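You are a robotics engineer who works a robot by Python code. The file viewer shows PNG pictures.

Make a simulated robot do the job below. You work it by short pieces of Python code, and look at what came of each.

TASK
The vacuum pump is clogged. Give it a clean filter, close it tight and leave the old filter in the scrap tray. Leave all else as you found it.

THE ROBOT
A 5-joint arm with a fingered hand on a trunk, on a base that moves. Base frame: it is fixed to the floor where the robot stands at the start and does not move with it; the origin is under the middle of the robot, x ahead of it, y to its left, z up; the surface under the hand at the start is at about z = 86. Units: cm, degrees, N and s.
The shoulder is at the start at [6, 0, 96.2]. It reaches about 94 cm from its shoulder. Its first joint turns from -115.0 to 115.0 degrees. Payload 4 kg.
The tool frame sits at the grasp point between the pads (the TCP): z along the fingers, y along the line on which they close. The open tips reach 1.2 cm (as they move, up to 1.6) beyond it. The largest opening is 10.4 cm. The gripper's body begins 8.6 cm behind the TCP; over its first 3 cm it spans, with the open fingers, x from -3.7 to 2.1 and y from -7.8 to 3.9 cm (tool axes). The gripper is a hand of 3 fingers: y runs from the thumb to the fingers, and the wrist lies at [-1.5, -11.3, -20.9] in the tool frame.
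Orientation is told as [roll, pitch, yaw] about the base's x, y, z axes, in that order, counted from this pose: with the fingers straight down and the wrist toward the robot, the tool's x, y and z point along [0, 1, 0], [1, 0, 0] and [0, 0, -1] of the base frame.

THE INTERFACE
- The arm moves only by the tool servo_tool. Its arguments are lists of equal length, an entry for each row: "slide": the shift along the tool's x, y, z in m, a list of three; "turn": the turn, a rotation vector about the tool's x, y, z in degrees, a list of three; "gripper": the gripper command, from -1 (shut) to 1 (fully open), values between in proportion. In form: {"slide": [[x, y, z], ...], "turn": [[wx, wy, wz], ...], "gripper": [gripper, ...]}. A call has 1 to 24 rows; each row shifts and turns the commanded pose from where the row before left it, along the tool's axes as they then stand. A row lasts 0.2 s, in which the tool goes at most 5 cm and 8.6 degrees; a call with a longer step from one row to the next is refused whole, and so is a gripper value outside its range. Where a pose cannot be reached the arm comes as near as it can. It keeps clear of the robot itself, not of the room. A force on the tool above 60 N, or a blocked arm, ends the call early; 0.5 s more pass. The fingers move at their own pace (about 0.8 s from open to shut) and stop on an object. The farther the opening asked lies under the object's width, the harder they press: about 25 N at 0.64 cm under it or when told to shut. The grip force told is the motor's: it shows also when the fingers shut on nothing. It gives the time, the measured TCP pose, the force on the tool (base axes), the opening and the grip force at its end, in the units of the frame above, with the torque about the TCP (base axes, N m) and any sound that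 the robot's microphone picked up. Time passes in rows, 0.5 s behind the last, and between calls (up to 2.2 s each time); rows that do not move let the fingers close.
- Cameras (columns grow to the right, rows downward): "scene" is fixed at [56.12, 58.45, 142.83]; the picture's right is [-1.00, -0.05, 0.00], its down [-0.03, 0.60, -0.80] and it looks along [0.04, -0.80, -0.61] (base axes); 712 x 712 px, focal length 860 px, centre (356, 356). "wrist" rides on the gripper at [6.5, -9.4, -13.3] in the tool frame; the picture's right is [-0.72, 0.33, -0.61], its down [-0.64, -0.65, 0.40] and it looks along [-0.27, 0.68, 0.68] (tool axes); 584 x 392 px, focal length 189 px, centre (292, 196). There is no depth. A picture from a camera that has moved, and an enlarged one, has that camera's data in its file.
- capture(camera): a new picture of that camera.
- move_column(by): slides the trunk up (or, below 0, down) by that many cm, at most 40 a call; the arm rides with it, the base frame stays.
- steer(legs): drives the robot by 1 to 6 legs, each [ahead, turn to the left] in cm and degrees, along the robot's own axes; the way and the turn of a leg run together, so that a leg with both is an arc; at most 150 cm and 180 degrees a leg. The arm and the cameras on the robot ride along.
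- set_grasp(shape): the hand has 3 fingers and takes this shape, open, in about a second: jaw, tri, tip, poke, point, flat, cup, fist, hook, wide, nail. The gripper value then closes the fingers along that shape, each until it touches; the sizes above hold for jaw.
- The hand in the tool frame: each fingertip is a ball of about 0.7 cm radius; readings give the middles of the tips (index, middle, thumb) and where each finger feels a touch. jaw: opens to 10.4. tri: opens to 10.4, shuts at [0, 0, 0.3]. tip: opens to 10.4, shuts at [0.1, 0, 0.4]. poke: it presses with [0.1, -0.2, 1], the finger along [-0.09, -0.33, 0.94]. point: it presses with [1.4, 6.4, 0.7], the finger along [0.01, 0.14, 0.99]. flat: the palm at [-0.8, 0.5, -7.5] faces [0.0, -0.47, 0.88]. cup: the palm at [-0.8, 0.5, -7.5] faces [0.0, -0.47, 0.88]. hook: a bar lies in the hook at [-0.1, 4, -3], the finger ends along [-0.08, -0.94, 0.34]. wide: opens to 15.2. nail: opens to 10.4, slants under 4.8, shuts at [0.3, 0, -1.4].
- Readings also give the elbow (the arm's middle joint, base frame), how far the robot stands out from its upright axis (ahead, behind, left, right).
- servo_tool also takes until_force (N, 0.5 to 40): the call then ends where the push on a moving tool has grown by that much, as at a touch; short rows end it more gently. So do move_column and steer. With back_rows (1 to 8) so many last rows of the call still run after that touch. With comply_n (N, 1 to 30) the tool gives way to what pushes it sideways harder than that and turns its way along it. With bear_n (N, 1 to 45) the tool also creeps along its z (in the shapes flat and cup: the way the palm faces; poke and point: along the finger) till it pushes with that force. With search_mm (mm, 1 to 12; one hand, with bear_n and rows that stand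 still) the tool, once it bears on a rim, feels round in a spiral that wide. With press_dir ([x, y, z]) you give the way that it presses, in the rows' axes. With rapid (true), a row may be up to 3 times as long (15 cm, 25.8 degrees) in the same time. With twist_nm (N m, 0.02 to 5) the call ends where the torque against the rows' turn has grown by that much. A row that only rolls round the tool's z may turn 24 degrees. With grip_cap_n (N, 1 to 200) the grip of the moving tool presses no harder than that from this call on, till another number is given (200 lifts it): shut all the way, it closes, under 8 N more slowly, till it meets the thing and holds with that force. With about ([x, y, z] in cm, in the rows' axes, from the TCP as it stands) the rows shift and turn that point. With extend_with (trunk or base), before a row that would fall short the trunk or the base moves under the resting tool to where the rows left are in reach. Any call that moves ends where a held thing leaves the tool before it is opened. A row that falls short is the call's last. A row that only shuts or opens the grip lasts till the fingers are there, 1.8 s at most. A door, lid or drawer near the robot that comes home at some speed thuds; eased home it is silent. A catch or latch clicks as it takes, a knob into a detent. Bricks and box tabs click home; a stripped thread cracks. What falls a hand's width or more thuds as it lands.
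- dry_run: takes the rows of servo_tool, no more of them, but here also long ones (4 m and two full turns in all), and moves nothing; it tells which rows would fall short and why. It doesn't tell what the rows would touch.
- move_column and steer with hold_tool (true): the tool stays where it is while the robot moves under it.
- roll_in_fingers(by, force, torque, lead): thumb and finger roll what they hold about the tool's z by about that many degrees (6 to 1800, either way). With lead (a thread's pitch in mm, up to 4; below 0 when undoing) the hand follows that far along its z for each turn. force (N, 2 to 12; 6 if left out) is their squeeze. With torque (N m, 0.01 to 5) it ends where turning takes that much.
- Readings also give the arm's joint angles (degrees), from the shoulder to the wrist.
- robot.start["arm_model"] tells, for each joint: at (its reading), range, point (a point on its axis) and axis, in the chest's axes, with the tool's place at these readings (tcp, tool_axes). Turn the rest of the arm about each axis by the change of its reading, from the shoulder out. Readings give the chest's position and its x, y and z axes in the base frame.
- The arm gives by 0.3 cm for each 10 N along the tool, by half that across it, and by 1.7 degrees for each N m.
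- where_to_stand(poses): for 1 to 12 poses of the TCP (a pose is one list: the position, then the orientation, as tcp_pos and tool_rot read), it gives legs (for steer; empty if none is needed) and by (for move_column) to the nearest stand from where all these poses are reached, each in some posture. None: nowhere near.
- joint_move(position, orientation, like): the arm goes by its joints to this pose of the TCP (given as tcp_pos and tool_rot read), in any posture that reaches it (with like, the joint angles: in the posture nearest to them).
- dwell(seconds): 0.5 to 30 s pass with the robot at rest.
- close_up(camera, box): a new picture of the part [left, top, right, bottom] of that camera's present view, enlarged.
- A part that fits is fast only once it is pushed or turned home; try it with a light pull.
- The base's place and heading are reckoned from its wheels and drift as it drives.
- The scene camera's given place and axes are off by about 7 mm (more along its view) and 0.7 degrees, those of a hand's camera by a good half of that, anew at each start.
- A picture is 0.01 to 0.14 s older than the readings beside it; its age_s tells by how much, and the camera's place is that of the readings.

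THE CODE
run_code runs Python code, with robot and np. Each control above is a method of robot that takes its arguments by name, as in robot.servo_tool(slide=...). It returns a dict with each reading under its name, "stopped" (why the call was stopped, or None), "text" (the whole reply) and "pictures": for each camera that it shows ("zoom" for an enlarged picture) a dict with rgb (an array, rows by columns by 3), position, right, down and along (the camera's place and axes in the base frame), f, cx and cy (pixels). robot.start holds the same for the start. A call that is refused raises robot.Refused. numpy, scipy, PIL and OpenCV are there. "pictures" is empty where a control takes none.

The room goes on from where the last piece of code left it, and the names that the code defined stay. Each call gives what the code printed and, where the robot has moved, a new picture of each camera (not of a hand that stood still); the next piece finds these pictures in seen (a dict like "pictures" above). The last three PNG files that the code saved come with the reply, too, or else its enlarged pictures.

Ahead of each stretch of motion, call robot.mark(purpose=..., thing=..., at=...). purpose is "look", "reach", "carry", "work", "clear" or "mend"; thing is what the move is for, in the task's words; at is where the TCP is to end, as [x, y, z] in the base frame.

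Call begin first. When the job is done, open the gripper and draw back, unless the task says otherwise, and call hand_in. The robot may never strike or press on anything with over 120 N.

Request:
begin()

```text
The code runs in /workdir/runs/start0.
time: 0.0
tcp_pos: [58.16, -34.24, 101.92]
tool_rot: [-0.2, -0.1, -34.5]
force: [0.0, 0.1, -0.6]
wrist_torque: [0.0, -0.01, 0.0]
opening: 10.35
grasp_force: 0.1
shape: jaw
fingertips: [[0.61, 5.82, 0.29], [-1.11, 5.9, 0.38], [0.08, -5.93, 0.22]]
joint angles: [34.6, 20.8, 0.0, 81.3, 0.0, 41.0, -0.2]
elbow: [18.76, -8.8, 126.75]
trunk travel left (down, up): [-47.5, 51.5]
robot x, y, heading: [0.28, 0.09, -0.2]
stands out: [64.4, 28.6, 32.6, 40.1]
chest position: [0.06, 0.03, 96.13]
chest axes: [[1.0, 0.0, 0.0], [0.0, 1.0, 0.0], [0.0, 0.0, 1.0]]
at 0 s; pictures: scene, wrist
```

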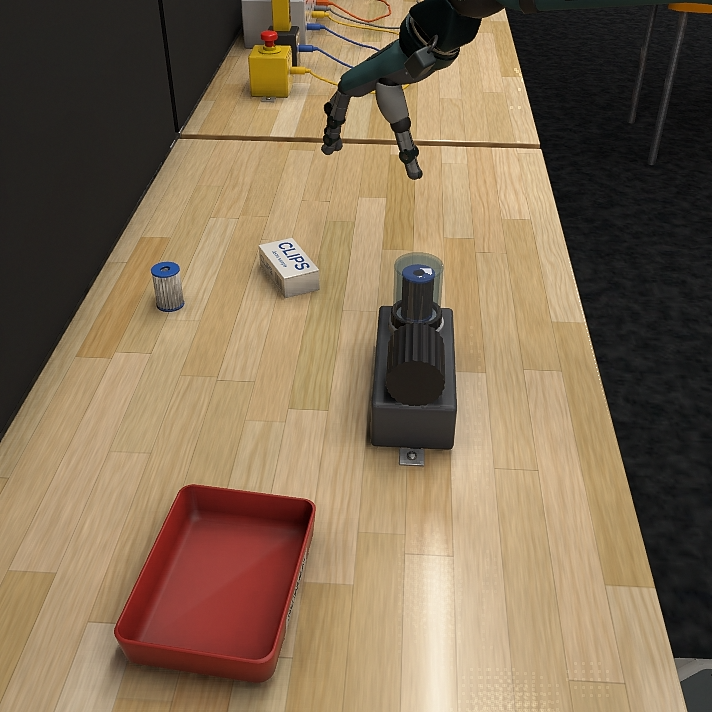

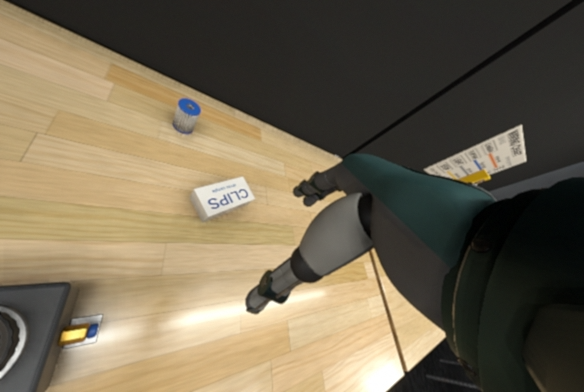

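```python
print(robot.start.keys())
print(robot.start["arm_model"])
for k,v in robot.start["pictures"].items():
    print(k,{a:b for a,b in v.items() if a!='rgb'})
from PIL import Image
def zoom(cam,box,name):
    r=robot.close_up(camera=cam,box=box)
    z=r["pictures"]["zoom"]
    Image.fromarray(z["rgb"]).save(name)
    print({a:b for a,b in z.items() if a!='rgb'}, z['rgb'].shape)
    return z
z1=zoom("scene",[360,240,480,360],"a.png")
z2=zoom("scene",[310,240,540,470],"b.png")
z3=zoom("scene",[110,230,230,350],"c.png")
```

```text
dict_keys(['stopped', 'text', 'time', 'tcp_pos', 'tool_rot', 'force', 'wrist_torque', 'opening', 'grasp_force', 'shape', 'fingertips', 'joint angles', 'elbow', 'trunk travel left (down, up)', 'robot x, y, heading', 'stands out', 'chest position', 'chest axes', 'pictures', 'arm_model'])
{'at': [34.61, 20.77, 0.0, 81.25, 0.0, 40.97, -0.19], 'range': [[-112.0, 112.0], [-18.0, 155.0], [0.0, 0.0], [2.0, 147.0], [0.0, 0.0], [-115.0, 115.0], [-172.0, 172.0]], 'point': [[6.0, 0.0, -9.99], [6.0, 0.0, 0.01], [8.97, -2.05, 9.53], [18.78, -8.82, 30.41], [28.55, -15.57, 31.71], [47.96, -28.96, 26.68], [51.43, -31.36, 21.09]], 'axis': [[0.0, 0.0, -1.0], [0.568, 0.823, 0.0], [0.0, 0.0, 0.0], [0.568, 0.823, 0.0], [0.0, 0.0, 0.0], [0.568, 0.823, 0.0], [0.4954, -0.3419, -0.7985]], 'slides': [False, False, False, False, False, False, False], 'tcp': [58.15, -34.17, 5.76], 'tool_axes': [[0.5658, 0.8245, -0.002], [0.8245, -0.5658, 0.0002], [-0.001, -0.0017, -1.0]]}
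scene {'position': array([ 56.12,  58.45, 142.83]), 'right': array([-0.9987, -0.0505,  0.    ]), 'down': array([-0.0305,  0.6045, -0.796 ]), 'along': array([ 0.0402, -0.795 , -0.6053]), 'f': 859.7, 'cx': 356.0, 'cy': 356.0, 'age_s': 0.017}
wrist {'position': array([ 54.  , -23.44, 115.2 ]), 'right': array([-0.138 , -0.7763,  0.6151]), 'down': array([-0.9007, -0.16  , -0.404 ]), 'along': array([ 0.412 , -0.6097, -0.6772]), 'f': 189.0, 'cx': 292.0, 'cy': 196.0, 'age_s': 0.026}
{'position': array([ 56.12,  58.45, 142.83]), 'right': array([-0.9987, -0.0505,  0.    ]), 'down': array([-0.0305,  0.6045, -0.796 ]), 'along': array([ 0.0402, -0.795 , -0.6053]), 'f': 5100.8, 'cx': -23.7, 'cy': 688.3, 'age_s': 0.017} (712, 712, 3)
{'position': array([ 56.12,  58.45, 142.83]), 'right': array([-0.9987, -0.0505,  0.    ]), 'down': array([-0.0305,  0.6045, -0.796 ]), 'along': array([ 0.0402, -0.795 , -0.6053]), 'f': 2661.3, 'cx': 142.4, 'cy': 359.1, 'age_s': 0.017} (712, 712, 3)
{'position': array([ 56.12,  58.45, 142.83]), 'right': array([-0.9987, -0.0505,  0.    ]), 'down': array([-0.0305,  0.6045, -0.796 ]), 'along': array([ 0.0402, -0.795 , -0.6053]), 'f': 5100.8, 'cx': 1459.6, 'cy': 747.6, 'age_s': 0.017} (712, 712, 3)
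at 0 s; pictures: a.png, b.png, c.png
```

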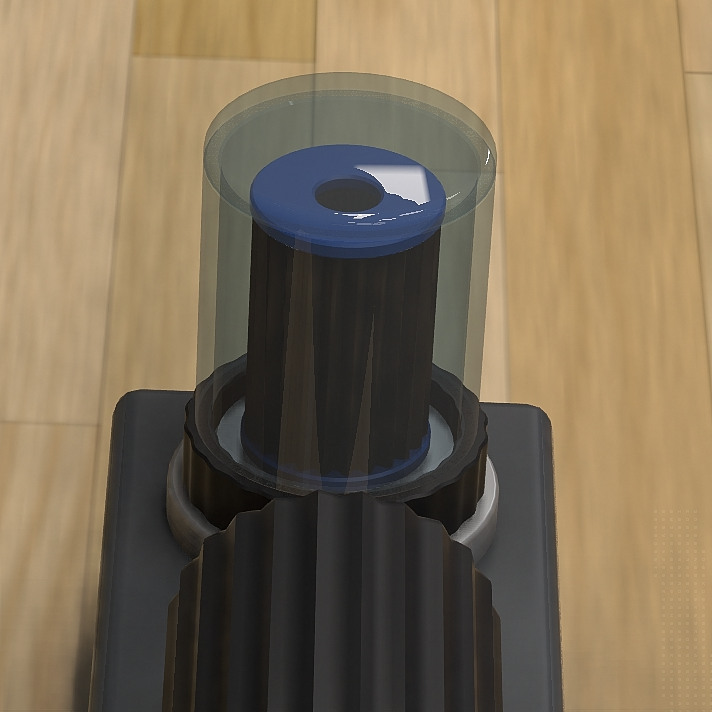

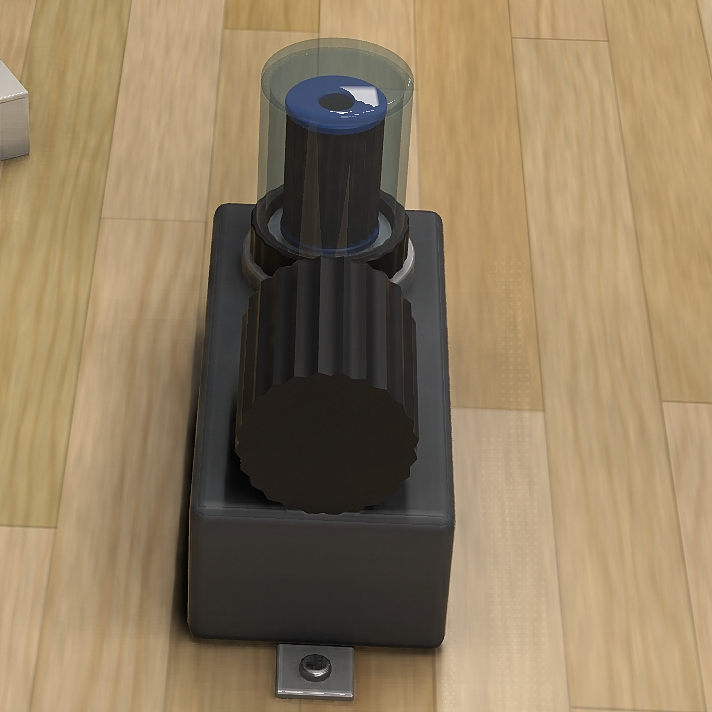

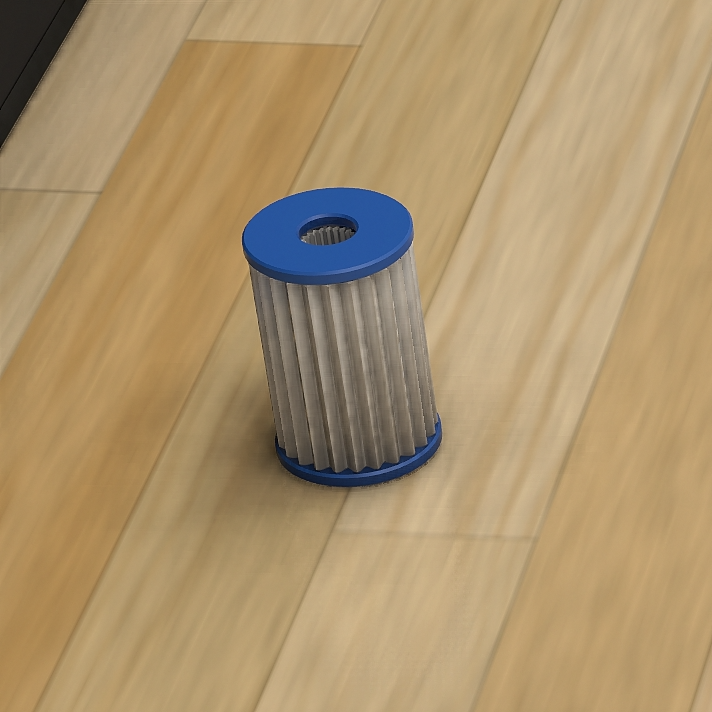

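```python
z4=zoom("scene",[100,470,330,700],"a.png")
z5=zoom("wrist",[0,270,130,392],"b.png")
z6=zoom("wrist",[410,105,540,215],"c.png")
```

```text
{'position': array([ 56.12,  58.45, 142.83]), 'right': array([-0.9987, -0.0505,  0.    ]), 'down': array([-0.0305,  0.6045, -0.796 ]), 'along': array([ 0.0402, -0.795 , -0.6053]), 'f': 2661.3, 'cx': 792.5, 'cy': -352.9, 'age_s': 0.017} (712, 712, 3)
{'position': array([ 54.  , -23.44, 115.2 ]), 'right': array([-0.138 , -0.7763,  0.6151]), 'down': array([-0.9007, -0.16  , -0.404 ]), 'along': array([ 0.412 , -0.6097, -0.6772]), 'f': 607.2, 'cx': 938.2, 'cy': -237.8, 'age_s': 0.026} (392, 584, 3)
{'position': array([ 54.  , -23.44, 115.2 ]), 'right': array([-0.138 , -0.7763,  0.6151]), 'down': array([-0.9007, -0.16  , -0.404 ]), 'along': array([ 0.412 , -0.6097, -0.6772]), 'f': 673.4, 'cx': -360.1, 'cy': 324.3, 'age_s': 0.026} (392, 584, 3)
at 0 s; pictures: a.png, b.png, c.png
```

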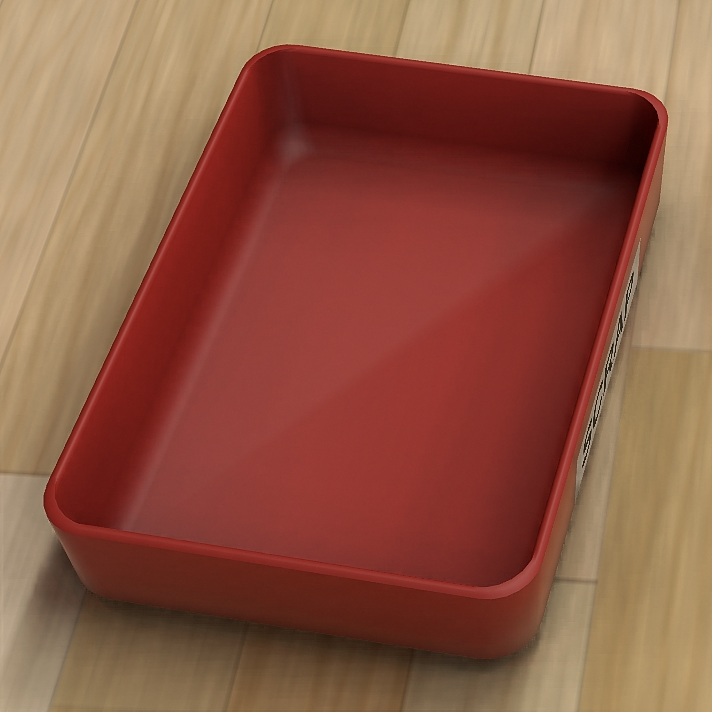

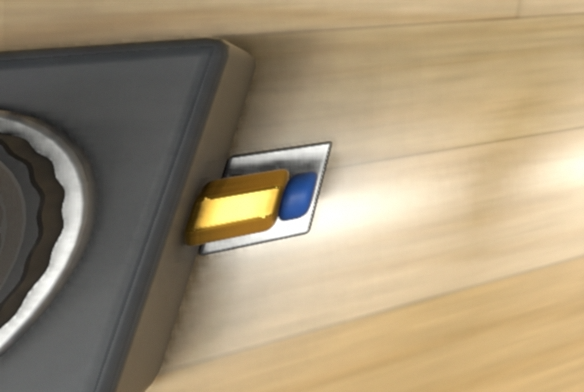

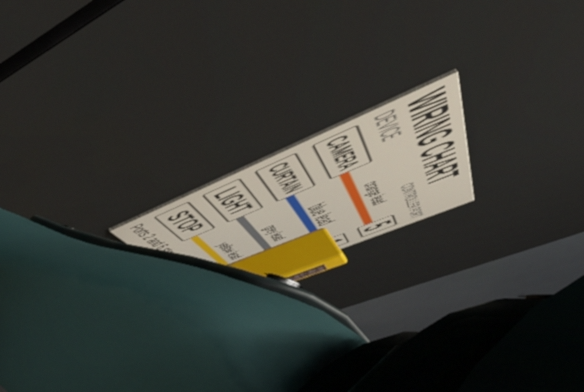

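```python
z7=zoom("wrist",[150,80,225,150],"a.png")
z8=zoom("scene",[220,0,400,150],"b.png")
z9=zoom("scene",[240,220,340,320],"c.png")
```

```text
{'position': array([ 54.  , -23.44, 115.2 ]), 'right': array([-0.138 , -0.7763,  0.6151]), 'down': array([-0.9007, -0.16  , -0.404 ]), 'along': array([ 0.412 , -0.6097, -0.6772]), 'f': 1058.2, 'cx': 877.2, 'cy': 649.6, 'age_s': 0.026} (392, 584, 3)
{'position': array([ 56.12,  58.45, 142.83]), 'right': array([-0.9987, -0.0505,  0.    ]), 'down': array([-0.0305,  0.6045, -0.796 ]), 'along': array([ 0.0402, -0.795 , -0.6053]), 'f': 3400.5, 'cx': 538.0, 'cy': 1408.2, 'age_s': 0.017} (712, 712, 3)
{'position': array([ 56.12,  58.45, 142.83]), 'right': array([-0.9987, -0.0505,  0.    ]), 'down': array([-0.0305,  0.6045, -0.796 ]), 'along': array([ 0.0402, -0.795 , -0.6053]), 'f': 6121.0, 'cx': 825.9, 'cy': 968.3, 'age_s': 0.017} (712, 712, 3)
at 0 s; pictures: a.png, b.png, c.png
```

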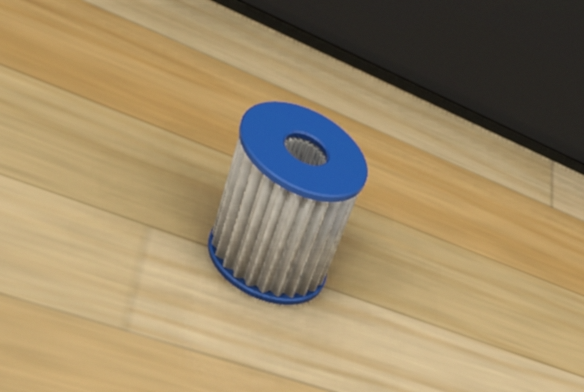

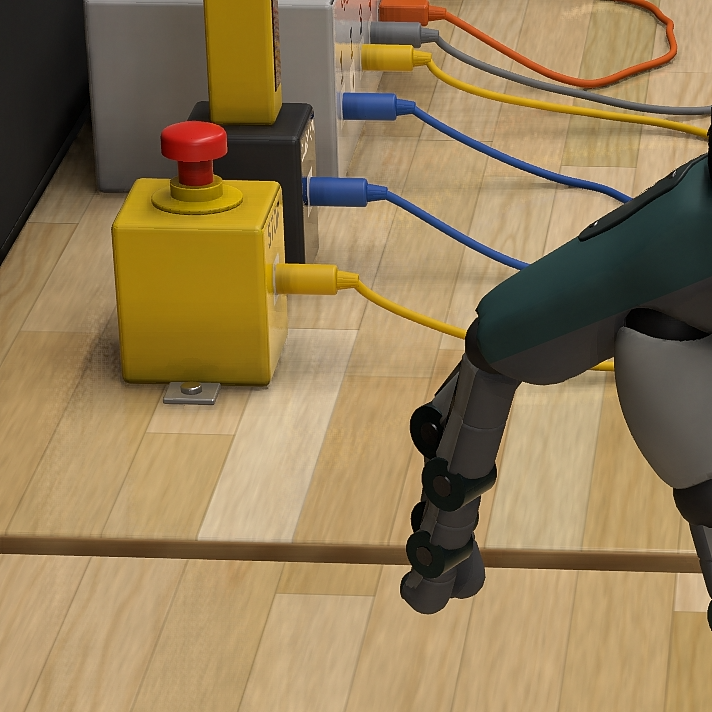

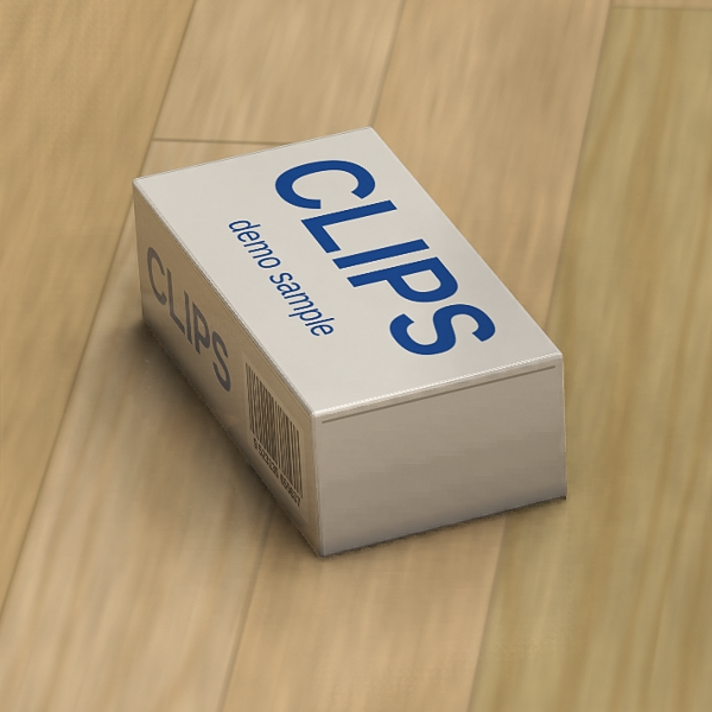

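```python
from scipy.spatial.transform import Rotation as Rot
from scipy.optimize import least_squares
import cv2
def ray(c,u,v):
    d=np.array(c['along'])+np.array(c['right'])*(u-c['cx'])/c['f']+np.array(c['down'])*(v-c['cy'])/c['f']
    return np.array(c['position'],float),d/np.linalg.norm(d)
def onz(c,u,v,z):
    p,d=ray(c,u,v); return p+d*(z-p[2])/d[2]
def proj(c,P):
    q=np.atleast_2d(P)-np.array(c['position'])
    w=q@np.array(c['along'])
    return np.stack([c['cx']+c['f']*(q@np.array(c['right']))/w,c['cy']+c['f']*(q@np.array(c['down']))/w],1)
def tri(obs):
    A=np.zeros((3,3));b=np.zeros(3)
    for c,u,v in obs:
        p,d=ray(c,u,v);M=np.eye(3)-np.outer(d,d);A+=M;b+=M@p
    X=np.linalg.solve(A,b)
    return X,[np.linalg.norm(np.cross(X-ray(c,u,v)[0],ray(c,u,v)[1])) for c,u,v in obs]
R0=np.array([[0,1,0],[1,0,0],[0,0,-1.]]).T
def Rm(rpy): return Rot.from_euler('xyz',rpy,degrees=True).as_matrix()@R0
def rpy(R): return Rot.from_matrix(R@R0.T).as_euler('xyz',degrees=True)
np.set_printoptions(precision=2,suppress=True)
S0=robot.start['pictures']['scene'];W0=robot.start['pictures']['wrist']
print('spare top',tri([(z3,328,229),(z7,305,149)]))
print('spare bottom',onz(z3,358,442,86))
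print('pump front bottom',onz(z2,189,640,86),onz(z2,444,648,86))
print('pump back top corner',tri([(z1,113,392),(z5,222,40)]))
print('tray rim',[onz(z4,u,v,90) for u,v in [(262,42),(672,95),(525,608),(35,520)]])
print('tray bottom',[onz(z4,u,v,86) for u,v in [(90,595),(510,660)]])
print('box',[onz(z9,u,v,86) for u,v in [(158,355),(358,618),(630,553)]])
print('bench edge',onz(S0,540,147,86),onz(S0,678,700,86),'wall',onz(S0,178,138,86),onz(S0,0,440,86))
R=Rm(robot.start['tool_rot']);T=np.array(robot.start['tcp_pos'])
tips=np.array([T+R@np.array(t) for t in robot.start['fingertips']]);print(tips,proj(S0,tips),proj(W0,tips))
def yaw_for(p,base=(0.06,0.03),head=0):
    sx=base[0]+6*np.cos(np.radians(head));sy=base[1]+6*np.sin(np.radians(head))
    dx,dy=p[0]-sx,p[1]-sy
    return np.degrees(np.arctan2(dy,dx)-np.arcsin(1.5/np.hypot(dx,dy)))
P=[[53.6,-14.7,97.5],[53.6,-14.7,107],[82.4,-25.3,89.5],[82.4,-25.3,100],[69.6,15.5,90]]
print(robot.where_to_stand(poses=[list(p)+[0,0,float(yaw_for(p))] for p in P])['text'])
for p in P:
    Rg=Rm([0,0,yaw_for(p)])
    print(p,robot.dry_run(slide=[list(R.T@(np.array(p)-T)/100)],turn=[list(Rot.from_matrix(R.T@Rg).as_rotvec(degrees=True))],gripper=[1])['text'])
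zt=zoom("scene",[310,90,440,200],"a.png")
```

```text
spare top (array([ 82.82, -27.08,  89.6 ]), [np.float64(0.19041248331766306), np.float64(0.19041248331767627)])
spare bottom [ 82.39 -25.15  86.  ]
pump front bottom [57.73 -1.91 86.  ] [49.85 -1.94 86.  ]
pump back top corner (array([ 57.06, -19.79,  90.16]), [np.float64(0.49314494121869323), np.float64(0.49314494121871705)])
tray rim [array([73.26,  7.68, 90.  ]), array([61.86,  9.07, 90.  ]), array([63.79, 24.62, 90.  ]), array([75.3 , 22.94, 90.  ])]
tray bottom [array([74.85, 22.24, 86.  ]), array([64.54, 23.44, 86.  ])]
box [array([ 72.58, -33.47,  86.  ]), array([ 68.13, -25.39,  86.  ]), array([ 63.77, -27.56,  86.  ])]
bench edge [ 33.19 -73.04  86.  ] [34.83 23.26 86.  ] wall [ 92.   -73.65  86.  ] [93.62 -1.04 86.  ]
[[ 63.3  -37.03 101.64]
 [ 62.39 -38.5  101.55]
 [ 53.32 -30.82 101.69]] [[336.02 142.2 ]
 [344.49 138.02]
 [421.59 166.31]] [[300.23 189.58]
 [310.47 199.13]
 [256.79 298.56]]
legs: None
by: None
[53.6, -14.7, 97.5] every row is in reach
fingertips at the last pose, as now bent (base frame): [[59.3, -15.9, 97.3], [58.8, -17.6, 97.2], [48.0, -12.7, 97.4]]
[53.6, -14.7, 107] every row is in reach
fingertips at the last pose, as now bent (base frame): [[59.3, -16.0, 106.8], [58.8, -17.6, 106.7], [48.0, -12.7, 106.9]]
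[82.4, -25.3, 89.5] would fall short: row 1 (row 1: the arm is stretched; short by 1.6 cm and 1.0 degrees; the last pose is in reach with the trunk moved by 5.0 cm; with extend_with the robot looks for a place from which the rows are in reach)
fingertips at the last pose, as now bent (base frame): [[88.1, -26.5, 89.2], [87.6, -28.2, 89.1], [76.8, -23.2, 89.3]]
[82.4, -25.3, 100] would fall short: row 1 (row 1: the arm is stretched; short by 5.5 cm and 4.0 degrees; the last pose is in reach with the trunk moved by 15.0 cm; with extend_with the robot looks for a place from which the rows are in reach)
fingertips at the last pose, as now bent (base frame): [[88.1, -26.6, 99.7], [87.6, -28.2, 99.6], [76.8, -23.3, 99.8]]
[69.6, 15.5, 90] every row is in reach
fingertips at the last pose, as now bent (base frame): [[75.1, 17.4, 89.8], [75.5, 15.8, 89.7], [63.8, 14.3, 89.9]]
{'position': array([ 56.12,  58.45, 142.83]), 'right': array([-1.  , -0.05,  0.  ]), 'down': array([-0.03,  0.6 , -0.8 ]), 'along': array([ 0.04, -0.8 , -0.61]), 'f': 4708.4, 'cx': 251.9, 'cy': 1511.6, 'age_s': 0.017} (712, 712, 3)
at 0 s; pictures: scene, wrist, a.png
```

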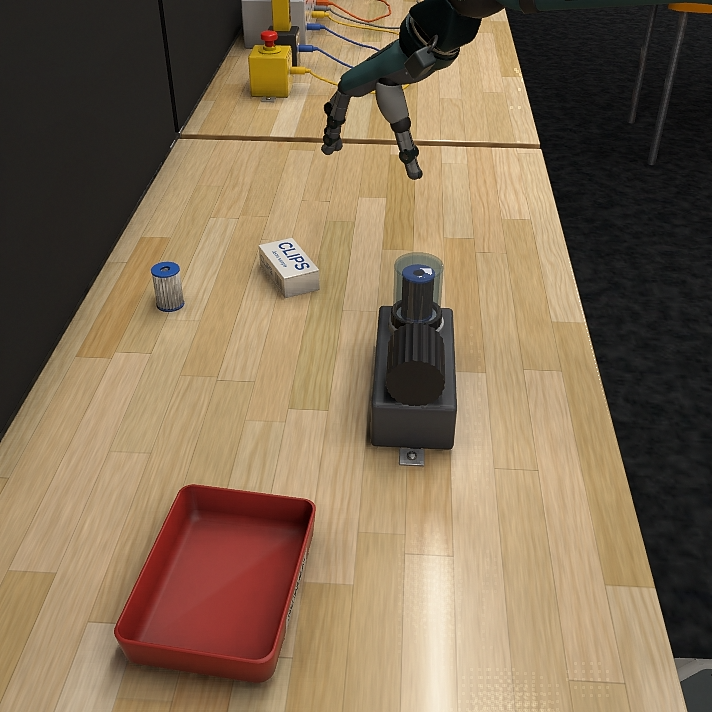

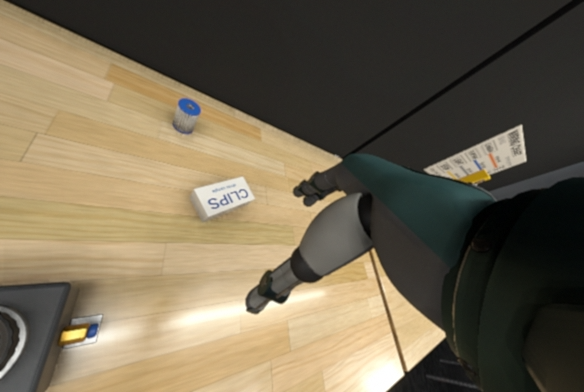

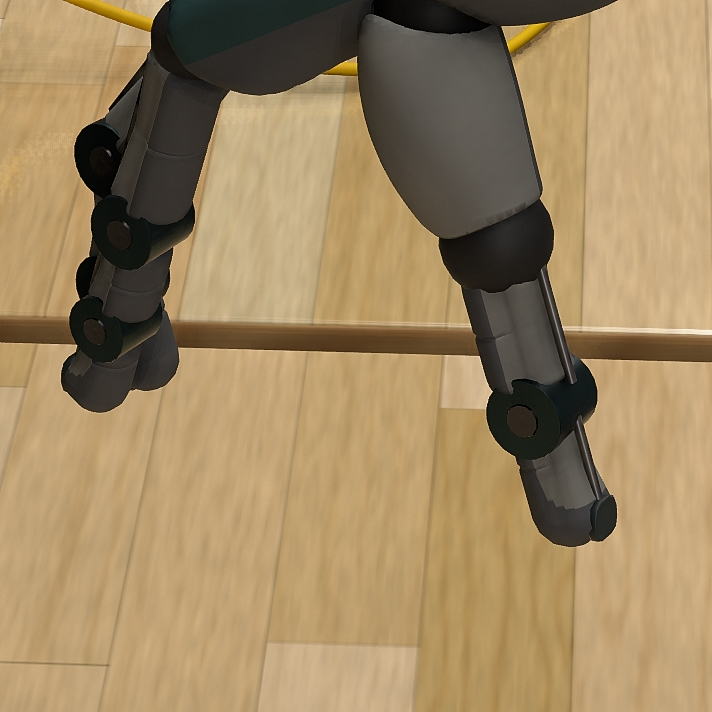

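```python
zb=zoom("wrist",[175,165,272,230],"a.png")
zf=zoom("wrist",[220,165,360,325],"b.png")
zp=zoom("wrist",[0,275,110,350],"c.png")
```

```text
{'position': array([ 54.  , -23.44, 115.2 ]), 'right': array([-0.14, -0.78,  0.62]), 'down': array([-0.9 , -0.16, -0.4 ]), 'along': array([ 0.41, -0.61, -0.68]), 'f': 1137.7, 'cx': 704.4, 'cy': 187.0, 'age_s': 0.026} (392, 584, 3)
{'position': array([ 54.  , -23.44, 115.2 ]), 'right': array([-0.14, -0.78,  0.62]), 'down': array([-0.9 , -0.16, -0.4 ]), 'along': array([ 0.41, -0.61, -0.68]), 'f': 463.0, 'cx': 296.9, 'cy': 75.9, 'age_s': 0.026} (392, 584, 3)
{'position': array([ 54.  , -23.44, 115.2 ]), 'right': array([-0.14, -0.78,  0.62]), 'down': array([-0.9 , -0.16, -0.4 ]), 'along': array([ 0.41, -0.61, -0.68]), 'f': 987.7, 'cx': 1526.2, 'cy': -412.9, 'age_s': 0.026} (392, 584, 3)
at 0 s; pictures: a.png, b.png, c.png
```

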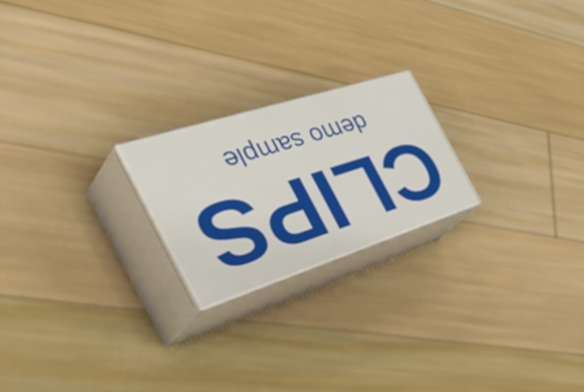

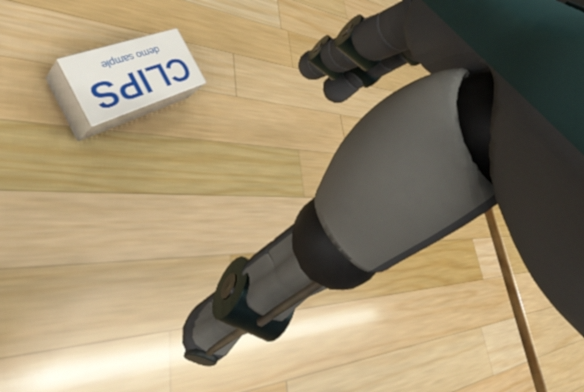

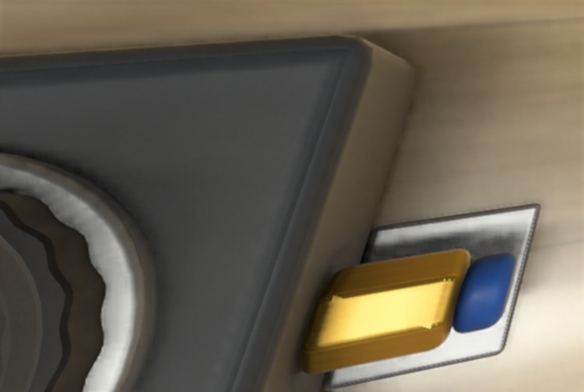

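```python
def corr(c,x):
    # x: 6 numbers, shift and turn in the camera's own axes
    M=np.stack([c['right'],c['down'],c['along']],1).astype(float)
    U,_,Vt=np.linalg.svd(M);M=U@Vt
    M2=M@Rot.from_rotvec(np.radians(x[3:6])).as_matrix()
    d=dict(c);d['position']=np.array(c['position'])+M@x[:3];d['right'],d['down'],d['along']=M2.T
    return d
def is_scene(c): return np.linalg.norm(np.array(c['position'])-S0['position'])<0.01
PTS={ # name: (obs, on_table)
 'A':([(z9,133,180),(zb,410,70)],0),'B':([(z9,372,126),(zb,481,203)],0),'C':([(z9,563,354),(zb,199,310)],0),'D':([(z9,313,416),(zb,115,145)],0),
 'Db':([(z9,322,556),(zb,87,193)],1),'Cb':([(z9,567,497),(zb,168,346)],1),'J':([(z9,152,139),(zb,549,131)],1),
 'spare':([(z3,328,231),(z7,303,148)],0),'pc':([(z1,118,394),(zp,358,39)],0)}
KNOWN=[(zt,101,380,tips[0]),(zt,150,360,tips[1]),(zt,572,512,tips[2]),(zf,312,65,tips[0]),(zf,338,88,tips[1]),(zf,206,338,tips[2])]
def bundle(verbose=True):
    global XS,XW,ZT,PT
    names=list(PTS)
    x0=np.r_[np.zeros(12),86,np.concatenate([tri(PTS[n][0])[0] for n in names])]
    def res(x):
        r=[x[:3]/np.array([.5,.5,.9]),x[3:6]/.5,x[6:9]/.3,x[9:12]/.3,[(x[12]-86)/.5]]
        def e(c,u,v,P,s):
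            cc=corr(c,x[:6] if is_scene(c) else x[6:12])
            dist=(P-cc['position'])@cc['along']
            return (proj(cc,P)[0]-[u,v])*dist/c['f']/s
        for i,n in enumerate(names):
            P=x[13+3*i:16+3*i]
            for c,u,v in PTS[n][0]: r.append(e(c,u,v,P,0.07))
            if PTS[n][1]: r.append([(P[2]-x[12])/.04])
        for c,u,v,P in KNOWN: r.append(e(c,u,v,P,0.1))
        return np.concatenate(r)
    s=least_squares(res,x0,loss='soft_l1')
    XS,XW,ZT=s.x[:6],s.x[6:12],s.x[12]
    PT={n:s.x[13+3*i:16+3*i] for i,n in enumerate(names)}
    if verbose:
        print('scene',XS,'wrist',XW,'table',ZT,'cost',s.cost);print(PT);print(res(s.x)[13:])
bundle()
def C(c): return corr(c,XS if is_scene(c) else XW)
print('spare bottom',onz(C(z3),358,442,ZT))
print('pump front bottom',onz(C(z2),189,640,ZT),onz(C(z2),444,648,ZT))
for z in [97,98,99,100,101]: print('bowl top',onz(C(z1),350,148,z))
for z in [90.5,91,91.5,92,93]: print('ring',onz(C(z1),333,495,z), onz(C(zp),135,300,z))
```

```text
scene [ 0.24 -0.08  0.47  0.48  0.34  0.01] wrist [ 0.18 -0.23 -0.02 -0.01  0.06  0.16] table 85.88740625763428 cost 2.9247991922198087
{'A': array([ 72.37, -36.77,  88.72]), 'B': array([ 68.32, -38.79,  88.8 ]), 'C': array([ 64.27, -31.11,  88.79]), 'D': array([ 68.3 , -29.06,  88.69]), 'Db': array([ 68.28, -29.08,  85.89]), 'Cb': array([ 64.31, -31.22,  85.88]), 'J': array([ 73.11, -43.33,  85.89]), 'spare': array([ 81.79, -27.  ,  90.78]), 'pc': array([ 56.71, -19.93,  91.12])}
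[ 0.08  0.07  0.05 -0.1   0.06  0.04  0.03 -0.07 -0.08 -0.04 -0.02  0.09
 -0.02 -0.01 -0.01  0.02 -0.    0.06  0.03  0.01  0.02 -0.5  -0.39 -0.18
  0.53 -0.07 -0.16 -0.06 -0.05  0.19  0.03  0.36  0.46  0.33 -0.51 -0.11
 -0.02  0.    0.1   0.49  0.08 -0.   -0.53  0.14  0.21  0.31  0.01 -0.05
  0.09 -0.32 -0.9 ]
spare bottom [ 81.85 -26.99  85.89]
pump front bottom [57.06 -3.27 85.89] [49.13 -3.29 85.89]
bowl top [ 52.76 -18.99  97.  ]
bowl top [ 52.83 -17.3   98.  ]
bowl top [ 52.9  -15.61  99.  ]
bowl top [ 52.97 -13.92 100.  ]
bowl top [ 53.04 -12.24 101.  ]
ring [ 52.78 -17.78  90.5 ] [ 53.64 -18.52  90.5 ]
ring [ 52.81 -17.05  91.  ] [ 53.65 -18.62  91.  ]
ring [ 52.84 -16.32  91.5 ] [ 53.66 -18.72  91.5 ]
ring [ 52.87 -15.59  92.  ] [ 53.67 -18.82  92.  ]
ring [ 52.93 -14.14  93.  ] [ 53.69 -19.02  93.  ]
at 0 s; pictures: none, as the robot has not moved
```

```python
last=robot.start
def show(r):
    global last
    last=r
    print(r['text']);return r
def yaw_for(p):
    c=last['chest position'];ax=np.array(last['chest axes'][0])
    dx,dy=p[0]-c[0]-6*ax[0],p[1]-c[1]-6*ax[1]
    return np.degrees(np.arctan2(dy,dx)-np.arcsin(1.5/np.hypot(dx,dy)))
def G(w): return float(np.clip(2*w/10.4-1,-1,1))
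def curve(pts,rad=3.0):
    pts=[np.array(p,float) for p in pts];out=[pts[0]]
    for i in range(1,len(pts)-1):
        a,b,c=pts[i-1],pts[i],pts[i+1]
        r=rad[i-1] if hasattr(rad,'__len__') else rad
        r1=min(r,np.linalg.norm(b-a)*(0.5 if i>1 else 1));r2=min(r,np.linalg.norm(c-b)*(0.5 if i<len(pts)-2 else 1))
        p0=b+(a-b)/np.linalg.norm(a-b)*r1;p2=b+(c-b)/np.linalg.norm(c-b)*r2
        for t in np.linspace(0,1,12): out.append((1-t)**2*p0+2*t*(1-t)*b+t*t*p2)
    out.append(pts[-1]);return np.array(out)
def rows(way,grip,vmax=3.5,rad=3.0,n=None,ease=True,tilt=None):
    T=np.array(last['tcp_pos'],float);R=Rm(last['tool_rot'])
    c=curve([T]+list(way),rad);s=np.r_[0,np.cumsum(np.linalg.norm(np.diff(c,axis=0),axis=1))];L=s[-1]
    def prof(n):
        if not ease: return np.ones(n)/n
        k=np.arange(n);w=np.minimum(1,np.minimum((k+1)/3.,(n-k)/3.5));return w/w.sum()
    if n is None:
        n=1
        while prof(n).max()*L>vmax: n+=1
    ss=np.cumsum(prof(n))*L
    P=np.stack([np.interp(ss,s,c[:,k]) for k in range(3)],1)
    sl=[];tu=[]
    for p in P:
        Rn=Rm([0,0,yaw_for(p)]) if tilt is None else tilt(p)
        sl.append([float(v) for v in R.T@(p-T)/100]);tu.append([float(v) for v in Rot.from_matrix(R.T@Rn).as_rotvec(degrees=True)])
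        T,R=p,Rn
    g=[float(v) for v in (np.linspace(grip[0],grip[1],n+1)[1:] if hasattr(grip,'__len__') else [grip]*n)]
    return dict(slide=sl,turn=tu,gripper=g)
def go(way,grip,vmax=3.5,rad=3.0,n=None,ease=True,tilt=None,**kw):
    return show(robot.servo_tool(**rows(way,grip,vmax,rad,n,ease,tilt),**kw))
def still(g,n=1,**kw):
    return show(robot.servo_tool(slide=[[0,0,0]]*n,turn=[[0,0,0]]*n,gripper=[g]*n,**kw))
BOWL=np.array([52.87,-15.9])
robot.mark(purpose="reach",thing="filter bowl of the vacuum pump",at=[52.87,-15.9,97.2])
show(robot.set_grasp(shape="tip"))
r=go([[BOWL[0],BOWL[1],101.8]],(1,G(8.0)))
```

```text
time: 0.9
tcp_pos: [58.16, -34.25, 101.93]
tool_rot: [-0.2, -0.1, -34.5]
force: [0.2, 0.5, 0.1]
wrist_torque: [-0.02, -0.03, 0.01]
opening: 10.28
grasp_force: 0.1
shape: tip
fingertips: [[0.11, 5.81, 0.32], [-0.9, -0.27, -4.23], [0.08, -5.93, 0.22]]
joint angles: [34.6, 20.8, 0.0, 81.3, 0.0, 41.0, -0.2]
elbow: [18.76, -8.8, 126.75]
trunk travel left (down, up): [-47.5, 51.5]
robot x, y, heading: [0.28, 0.09, -0.2]
stands out: [64.1, 28.6, 32.6, 38.5]
chest position: [0.06, 0.03, 96.13]
chest axes: [[1.0, 0.0, 0.0], [0.0, 1.0, 0.0], [0.0, 0.0, 1.0]]
time: 3.0
tcp_pos: [52.83, -15.87, 101.74]
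tool_rot: [0.0, 0.2, -20.4]
force: [-0.6, -0.8, -0.4]
wrist_torque: [-0.02, 0.01, 0.02]
opening: 7.77
grasp_force: 0.1
shape: tip
fingertips: [[0.05, 4.59, 0.39], [-0.93, -0.45, -4.66], [0.03, -4.64, 0.29]]
joint angles: [20.5, -0.8, 0.0, 108.9, 0.0, 35.0, -0.1]
elbow: [8.83, -1.16, 130.18]
joints allow a turn about the tool's z of: [0.0, 0.0]
trunk travel left (down, up): [-47.5, 51.5]
robot x, y, heading: [0.28, 0.09, -0.2]
stands out: [58.7, 28.6, 32.6, 32.6]
chest position: [0.06, 0.03, 96.13]
chest axes: [[1.0, 0.0, 0.0], [0.0, 1.0, 0.0], [0.0, 0.0, 1.0]]
at 3 s; pictures: scene, wrist
```

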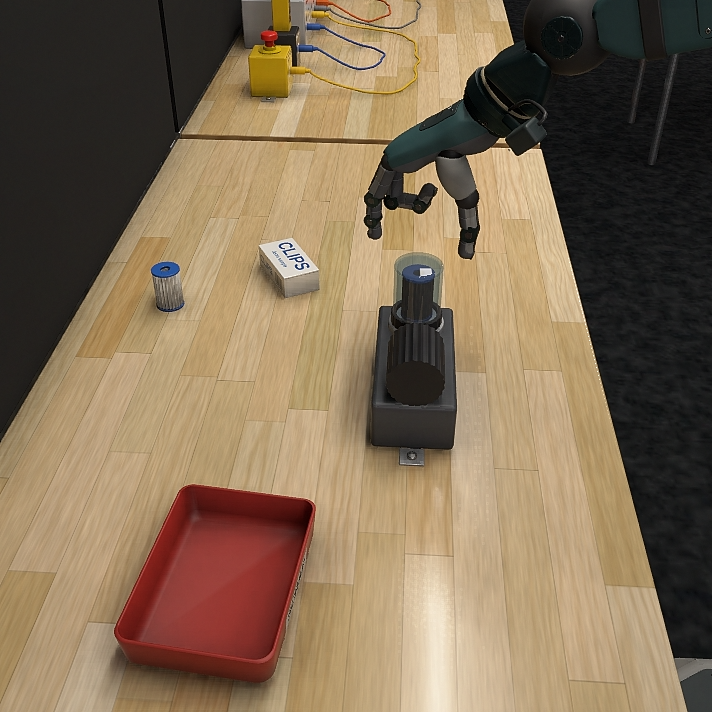

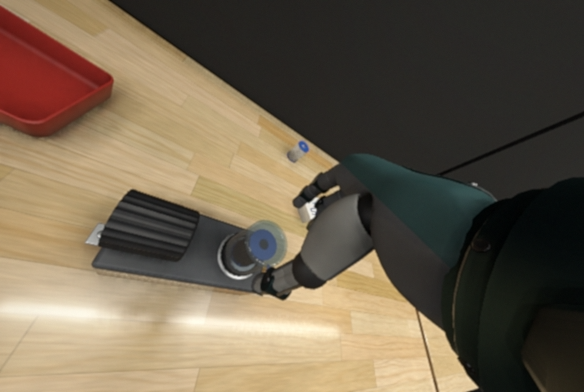

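```python
st1=last
y1=zoom("wrist",[205,212,305,290],"a.png")
y2=zoom("scene",[360,200,490,330],"b.png")
y3=zoom("wrist",[70,175,250,300],"c.png")
```

```text
{'position': array([ 46.23,  -6.56, 115.11]), 'right': array([ 0.06, -0.79,  0.61]), 'down': array([-0.84, -0.37, -0.4 ]), 'along': array([ 0.55, -0.49, -0.68]), 'f': 949.7, 'cx': 477.9, 'cy': -80.4, 'age_s': 0.03} (392, 584, 3)
{'position': array([ 56.12,  58.45, 142.83]), 'right': array([-1.  , -0.05,  0.  ]), 'down': array([-0.03,  0.6 , -0.8 ]), 'along': array([ 0.04, -0.8 , -0.61]), 'f': 4708.4, 'cx': -21.9, 'cy': 854.4, 'age_s': 0.021} (712, 712, 3)
{'position': array([ 46.23,  -6.56, 115.11]), 'right': array([ 0.06, -0.79,  0.61]), 'down': array([-0.84, -0.37, -0.4 ]), 'along': array([ 0.55, -0.49, -0.68]), 'f': 592.6, 'cx': 706.0, 'cy': 65.9, 'age_s': 0.03} (392, 584, 3)
at 3 s; pictures: a.png, b.png, c.png
```

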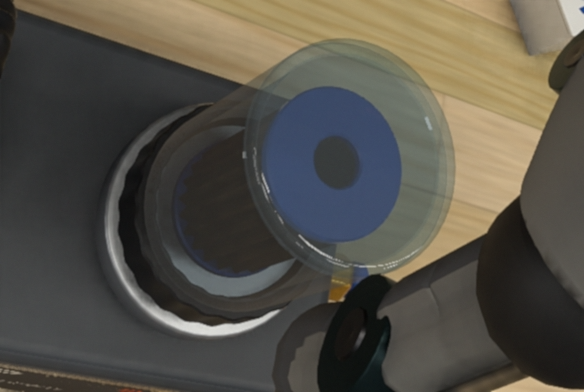

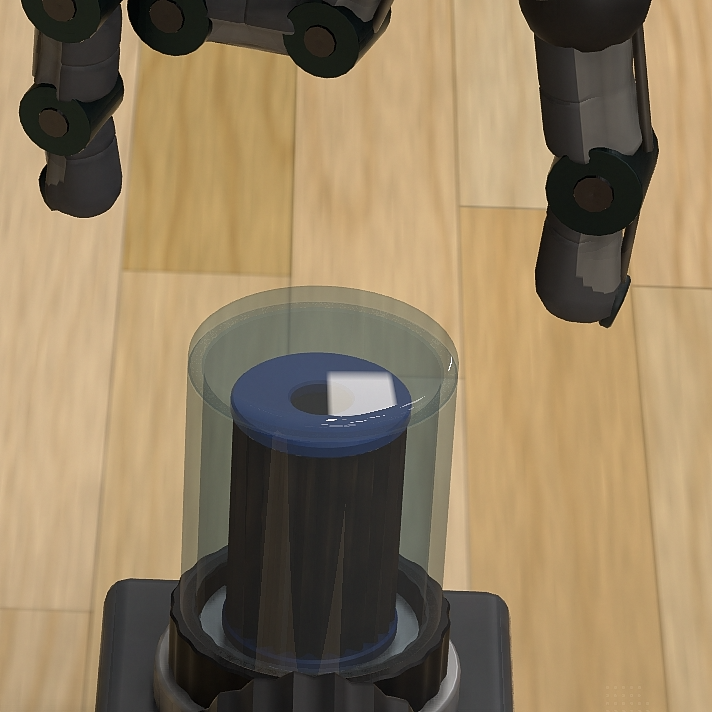

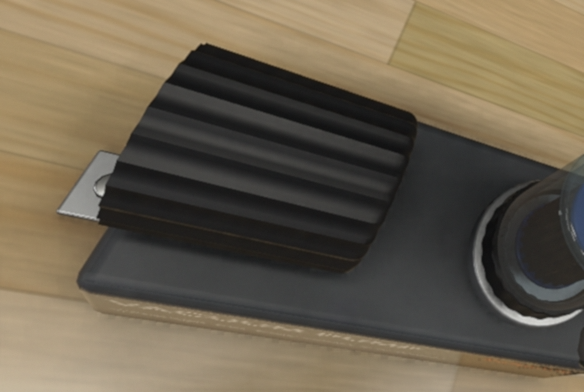

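```python
def tipsW(r):
    R=Rm(r['tool_rot']);T=np.array(r['tcp_pos']);return np.array([T+R@np.array(t) for t in r['fingertips']])
t1=tipsW(st1)
PTS['oldtop']=([(z1,348,194),(y1,336,162)],0)
KNOWN+=[(y2,82,182,t1[0]),(y2,580,284,t1[2])]
bundle()
ya=zoom("wrist",[90,245,187,310],"a.png")
yb=zoom("wrist",[175,255,272,320],"b.png")
def rect(cs,o,ex,ey,w,h,s=50):
    uu,vv=np.meshgrid(np.arange(int(w*s))/s,np.arange(int(h*s))/s)
    P=np.array(o)+uu[...,None]*np.array(ex)+vv[...,None]*np.array(ey)
    out=np.zeros(P.shape,np.uint8)
    for c in cs:
        q=proj(C(c),P.reshape(-1,3)).reshape(P.shape[:2]+(2,)).astype(np.float32)-0.5
        im=cv2.remap(c['rgb'],q[...,0],q[...,1],cv2.INTER_CUBIC)
        m=(q[...,0]>=0)&(q[...,1]>=0)&(q[...,0]<c['rgb'].shape[1]-1)&(q[...,1]<c['rgb'].shape[0]-1)
        out[m]=im[m]
    return out
Image.fromarray(rect([ya,yb],[49.0,-2,92],[0,-1,0],[0,0,-1],19,7,45)).save('c.png')
```

```text
scene [ 0.47 -0.05  0.55  0.5   0.24 -0.1 ] wrist [ 0.17 -0.21 -0.05  0.01  0.05  0.07] table 85.89558738039182 cost 4.173451287431272
{'A': array([ 72.34, -36.74,  88.72]), 'B': array([ 68.3 , -38.77,  88.81]), 'C': array([ 64.23, -31.09,  88.8 ]), 'D': array([ 68.25, -29.03,  88.7 ]), 'Db': array([ 68.23, -29.06,  85.9 ]), 'Cb': array([ 64.26, -31.2 ,  85.89]), 'J': array([ 73.09, -43.3 ,  85.9 ]), 'spare': array([ 81.74, -26.95,  90.78]), 'pc': array([ 56.66, -19.93,  91.14]), 'oldtop': array([ 52.83, -15.87,  97.97])}
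[ 0.08  0.07  0.05 -0.1   0.08  0.06  0.04 -0.1  -0.08 -0.04 -0.02  0.09
 -0.05 -0.03 -0.02  0.05 -0.03  0.07  0.03  0.04  0.04 -0.5  -0.33 -0.16
  0.53 -0.05 -0.09 -0.09 -0.06  0.11 -0.    0.3   0.39  0.28 -0.42 -0.18
 -0.03  0.01  0.17 -0.13 -0.1  -0.1   0.13  0.35 -0.   -0.11 -0.59 -0.1
  0.28  0.41 -0.08  0.02  0.01 -0.31 -1.22  1.26  0.8   0.03 -0.38]
{'position': array([ 46.23,  -6.56, 115.11]), 'right': array([ 0.06, -0.79,  0.61]), 'down': array([-0.84, -0.37, -0.4 ]), 'along': array([ 0.55, -0.49, -0.68]), 'f': 1137.7, 'cx': 1216.2, 'cy': -294.7, 'age_s': 0.03} (392, 584, 3)
{'position': array([ 46.23,  -6.56, 115.11]), 'right': array([ 0.06, -0.79,  0.61]), 'down': array([-0.84, -0.37, -0.4 ]), 'along': array([ 0.55, -0.49, -0.68]), 'f': 1137.7, 'cx': 704.4, 'cy': -354.9, 'age_s': 0.03} (392, 584, 3)
at 3 s; pictures: a.png, b.png, c.png
```

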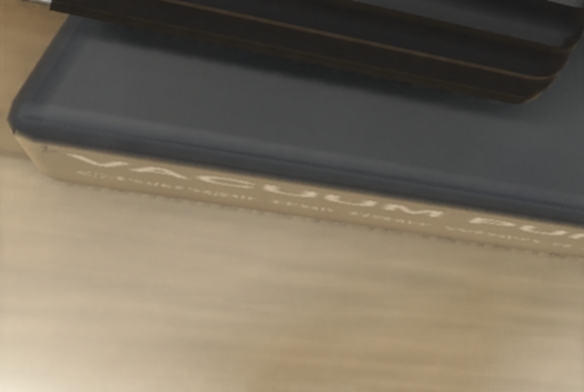

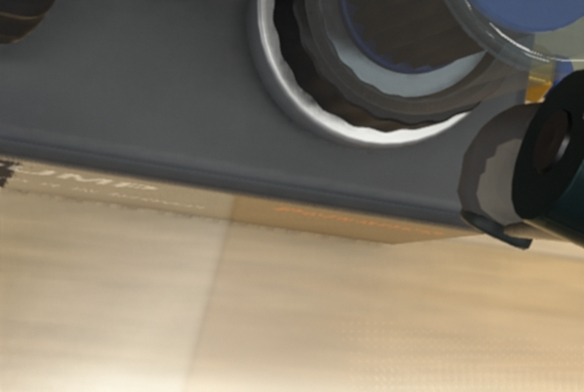

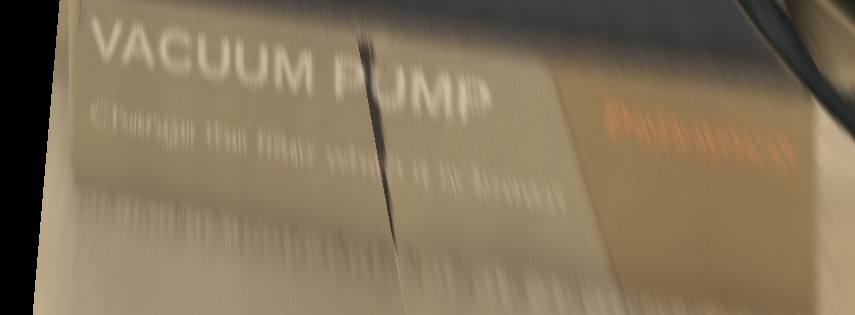

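```python
def circ(c,r,z=None,n=120):
    a=np.linspace(0,2*np.pi,n);return np.stack([c[0]+r*np.cos(a),c[1]+r*np.sin(a),np.full(n,c[2] if z is None else z)],1)
def fitcirc(obs,x0,fix={}):
    def res(x):
        x=x.copy()
        for k,v in fix.items(): x[k]=v
        r=[]
        for c,pts in obs:
            q=proj(C(c),circ(x[:3],x[3],n=1500));dist=np.linalg.norm(x[:3]-c['position'])
            for p in pts:
                P=onz(C(c),p[0],p[1],x[2]);sg=np.sign(np.linalg.norm(P[:2]-x[:2])-x[3])
                r.append(sg*np.min(np.linalg.norm(q-p,axis=1))*dist/c['f'])
        return np.array(r)
    s=least_squares(res,np.array(x0,float),diff_step=1e-4);x=s.x
    for k,v in fix.items(): x[k]=v
    print('fit',x,'rms',np.sqrt(np.mean(s.fun**2)).round(3));return x
def overlay(c,curves,name):
    im=c['rgb'].copy()
    for P in curves:
        for q in proj(C(c),P): cv2.circle(im,(int(round(q[0]-.5)),int(round(q[1]-.5))),1,(255,0,0),-1)
    Image.fromarray(im).save(name)
bt=fitcirc([(y1,[(340,38),(454,160),(420,68),(243,150),(425,247),(275,66)]),(z1,[(350,72),(203,155),(497,158),(250,94),(450,96)])],[52.85,-15.9,99,2.47])
ft=fitcirc([(y1,[(330,86),(401,168),(262,160),(335,242)]),(z1,[(348,145),(250,195),(446,198)])],[52.85,-15.9,98,1.65])
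ring=fitcirc([(y1,[(98,215),(205,338),(125,295),(130,140),(265,325)]),(z1,[(166,495),(499,500),(190,552),(480,555)])],[52.85,-15.9,91.6,2.9])
cv=[circ(bt[:3],bt[3],n=50),circ(ft[:3],ft[3],n=40),circ(ring[:3],ring[3],n=50),circ(ft[:3],ft[3],z=ft[2]-4.88,n=40),circ(bt[:3],2.65,z=93.4,n=40)]
overlay(y1,cv,'a.png');overlay(z1,cv,'b.png')
```

```text
fit [ 52.83 -15.83  98.9    2.45] rms 0.049
fit [ 52.83 -15.83  97.99   1.64] rms 0.018
fit [ 52.88 -16.01  91.64   2.9 ] rms 0.092
at 3 s; pictures: a.png, b.png
```

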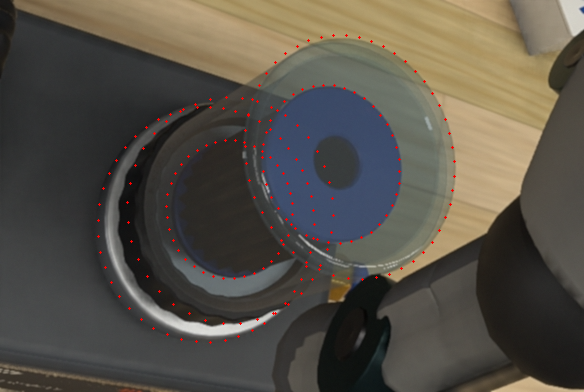

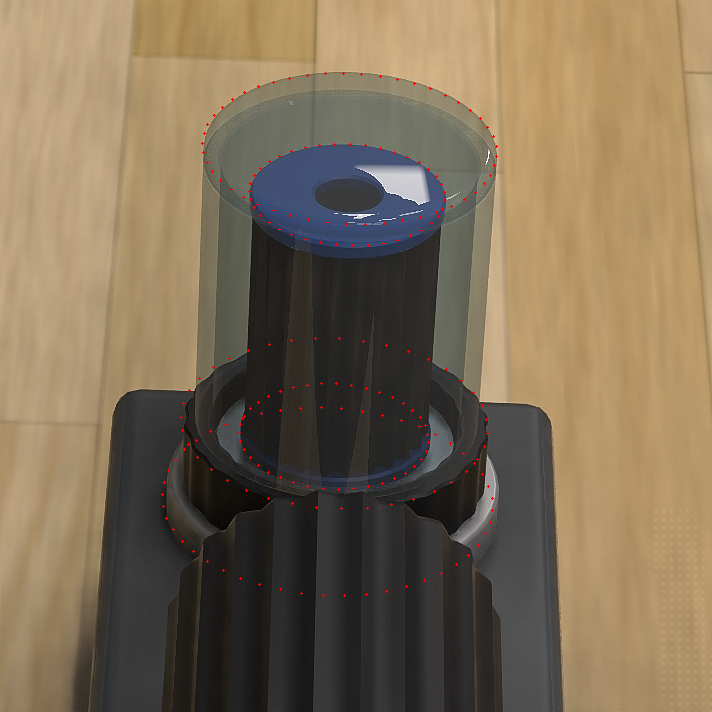

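```python
BOWL=np.array([52.83,-15.85])
robot.mark(purpose="reach",thing="filter bowl of the vacuum pump",at=[52.83,-15.85,97.4])
r=go([[BOWL[0],BOWL[1],97.4]],(G(8.0),G(6.2)),vmax=1.5,until_force=6)
if not r['stopped']:
    robot.mark(purpose="work",thing="unscrew the filter bowl",at=[52.83,-15.85,97.6])
    r=show(robot.roll_in_fingers(by=-180,force=10,lead=-3))
    a=zoom("scene",[360,220,490,350],"a.png")
    b=zoom("wrist",[205,190,335,290],"b.png")
```

```text
time: 5.2
tcp_pos: [52.96, -15.84, 97.39]
tool_rot: [0.2, -0.2, -20.5]
force: [0.8, 0.2, 0.6]
wrist_torque: [-0.03, 0.0, -0.01]
opening: 6.45
grasp_force: 0.1
shape: tip
fingertips: [[-0.03, 3.7, 0.53], [-0.93, -0.45, -4.66], [0.03, -3.83, 0.41]]
joint angles: [20.3, 1.2, 0.0, 114.1, 0.0, 27.4, 0.2]
elbow: [10.42, -1.57, 130.07]
joints allow a turn about the tool's z of: [0.0, 0.0]
trunk travel left (down, up): [-47.5, 51.5]
robot x, y, heading: [0.28, 0.09, -0.2]
stands out: [58.5, 28.6, 32.6, 32.6]
chest position: [0.07, 0.03, 96.13]
chest axes: [[1.0, 0.0, -0.0001], [0.0, 1.0, 0.0], [0.0001, 0.0, 1.0]]
time: 8.4
tcp_pos: [52.94, -15.8, 97.4]
tool_rot: [0.2, -0.3, -20.5]
force: [-0.4, 1.7, -0.1]
mean force: [-0.54, 0.62, 0.05]
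wrist_torque: [0.02, -0.04, 0.04]
opening: 4.22
grasp_force: 10.1
shape: tip
fingertips: [[0.03, 2.58, 0.42], [-0.85, -0.2, -5.89], [0.06, -3.17, 0.31]]
touch: [[-0.03, 2.21, 0.35], -, [0.02, -2.74, 0.35]]
joint angles: [20.3, 1.2, 0.0, 114.1, 0.0, 27.4, 0.2]
elbow: [10.26, -1.68, 129.96]
trunk travel left (down, up): [-47.5, 51.5]
robot x, y, heading: [0.28, 0.09, -0.2]
stands out: [58.1, 28.6, 32.6, 32.6]
chest position: [0.05, 0.04, 96.13]
chest axes: [[1.0, 0.0, 0.0001], [0.0, 1.0, -0.0001], [-0.0001, 0.0001, 1.0]]
fingers rolled: 0.0
strokes: 0
stopped: the wrist has no room to roll
{'position': array([ 56.12,  58.45, 142.83]), 'right': array([-1.  , -0.05,  0.  ]), 'down': array([-0.03,  0.6 , -0.8 ]), 'along': array([ 0.04, -0.8 , -0.61]), 'f': 4708.4, 'cx': -21.9, 'cy': 744.9, 'age_s': 0.045} (712, 712, 3)
{'position': array([ 46.35,  -6.42, 110.65]), 'right': array([ 0.05, -0.79,  0.61]), 'down': array([-0.83, -0.37, -0.41]), 'along': array([ 0.55, -0.49, -0.67]), 'f': 740.8, 'cx': 378.2, 'cy': 23.5, 'age_s': 0.021} (392, 584, 3)
at 8 s; pictures: scene, wrist, a.png, b.png
```

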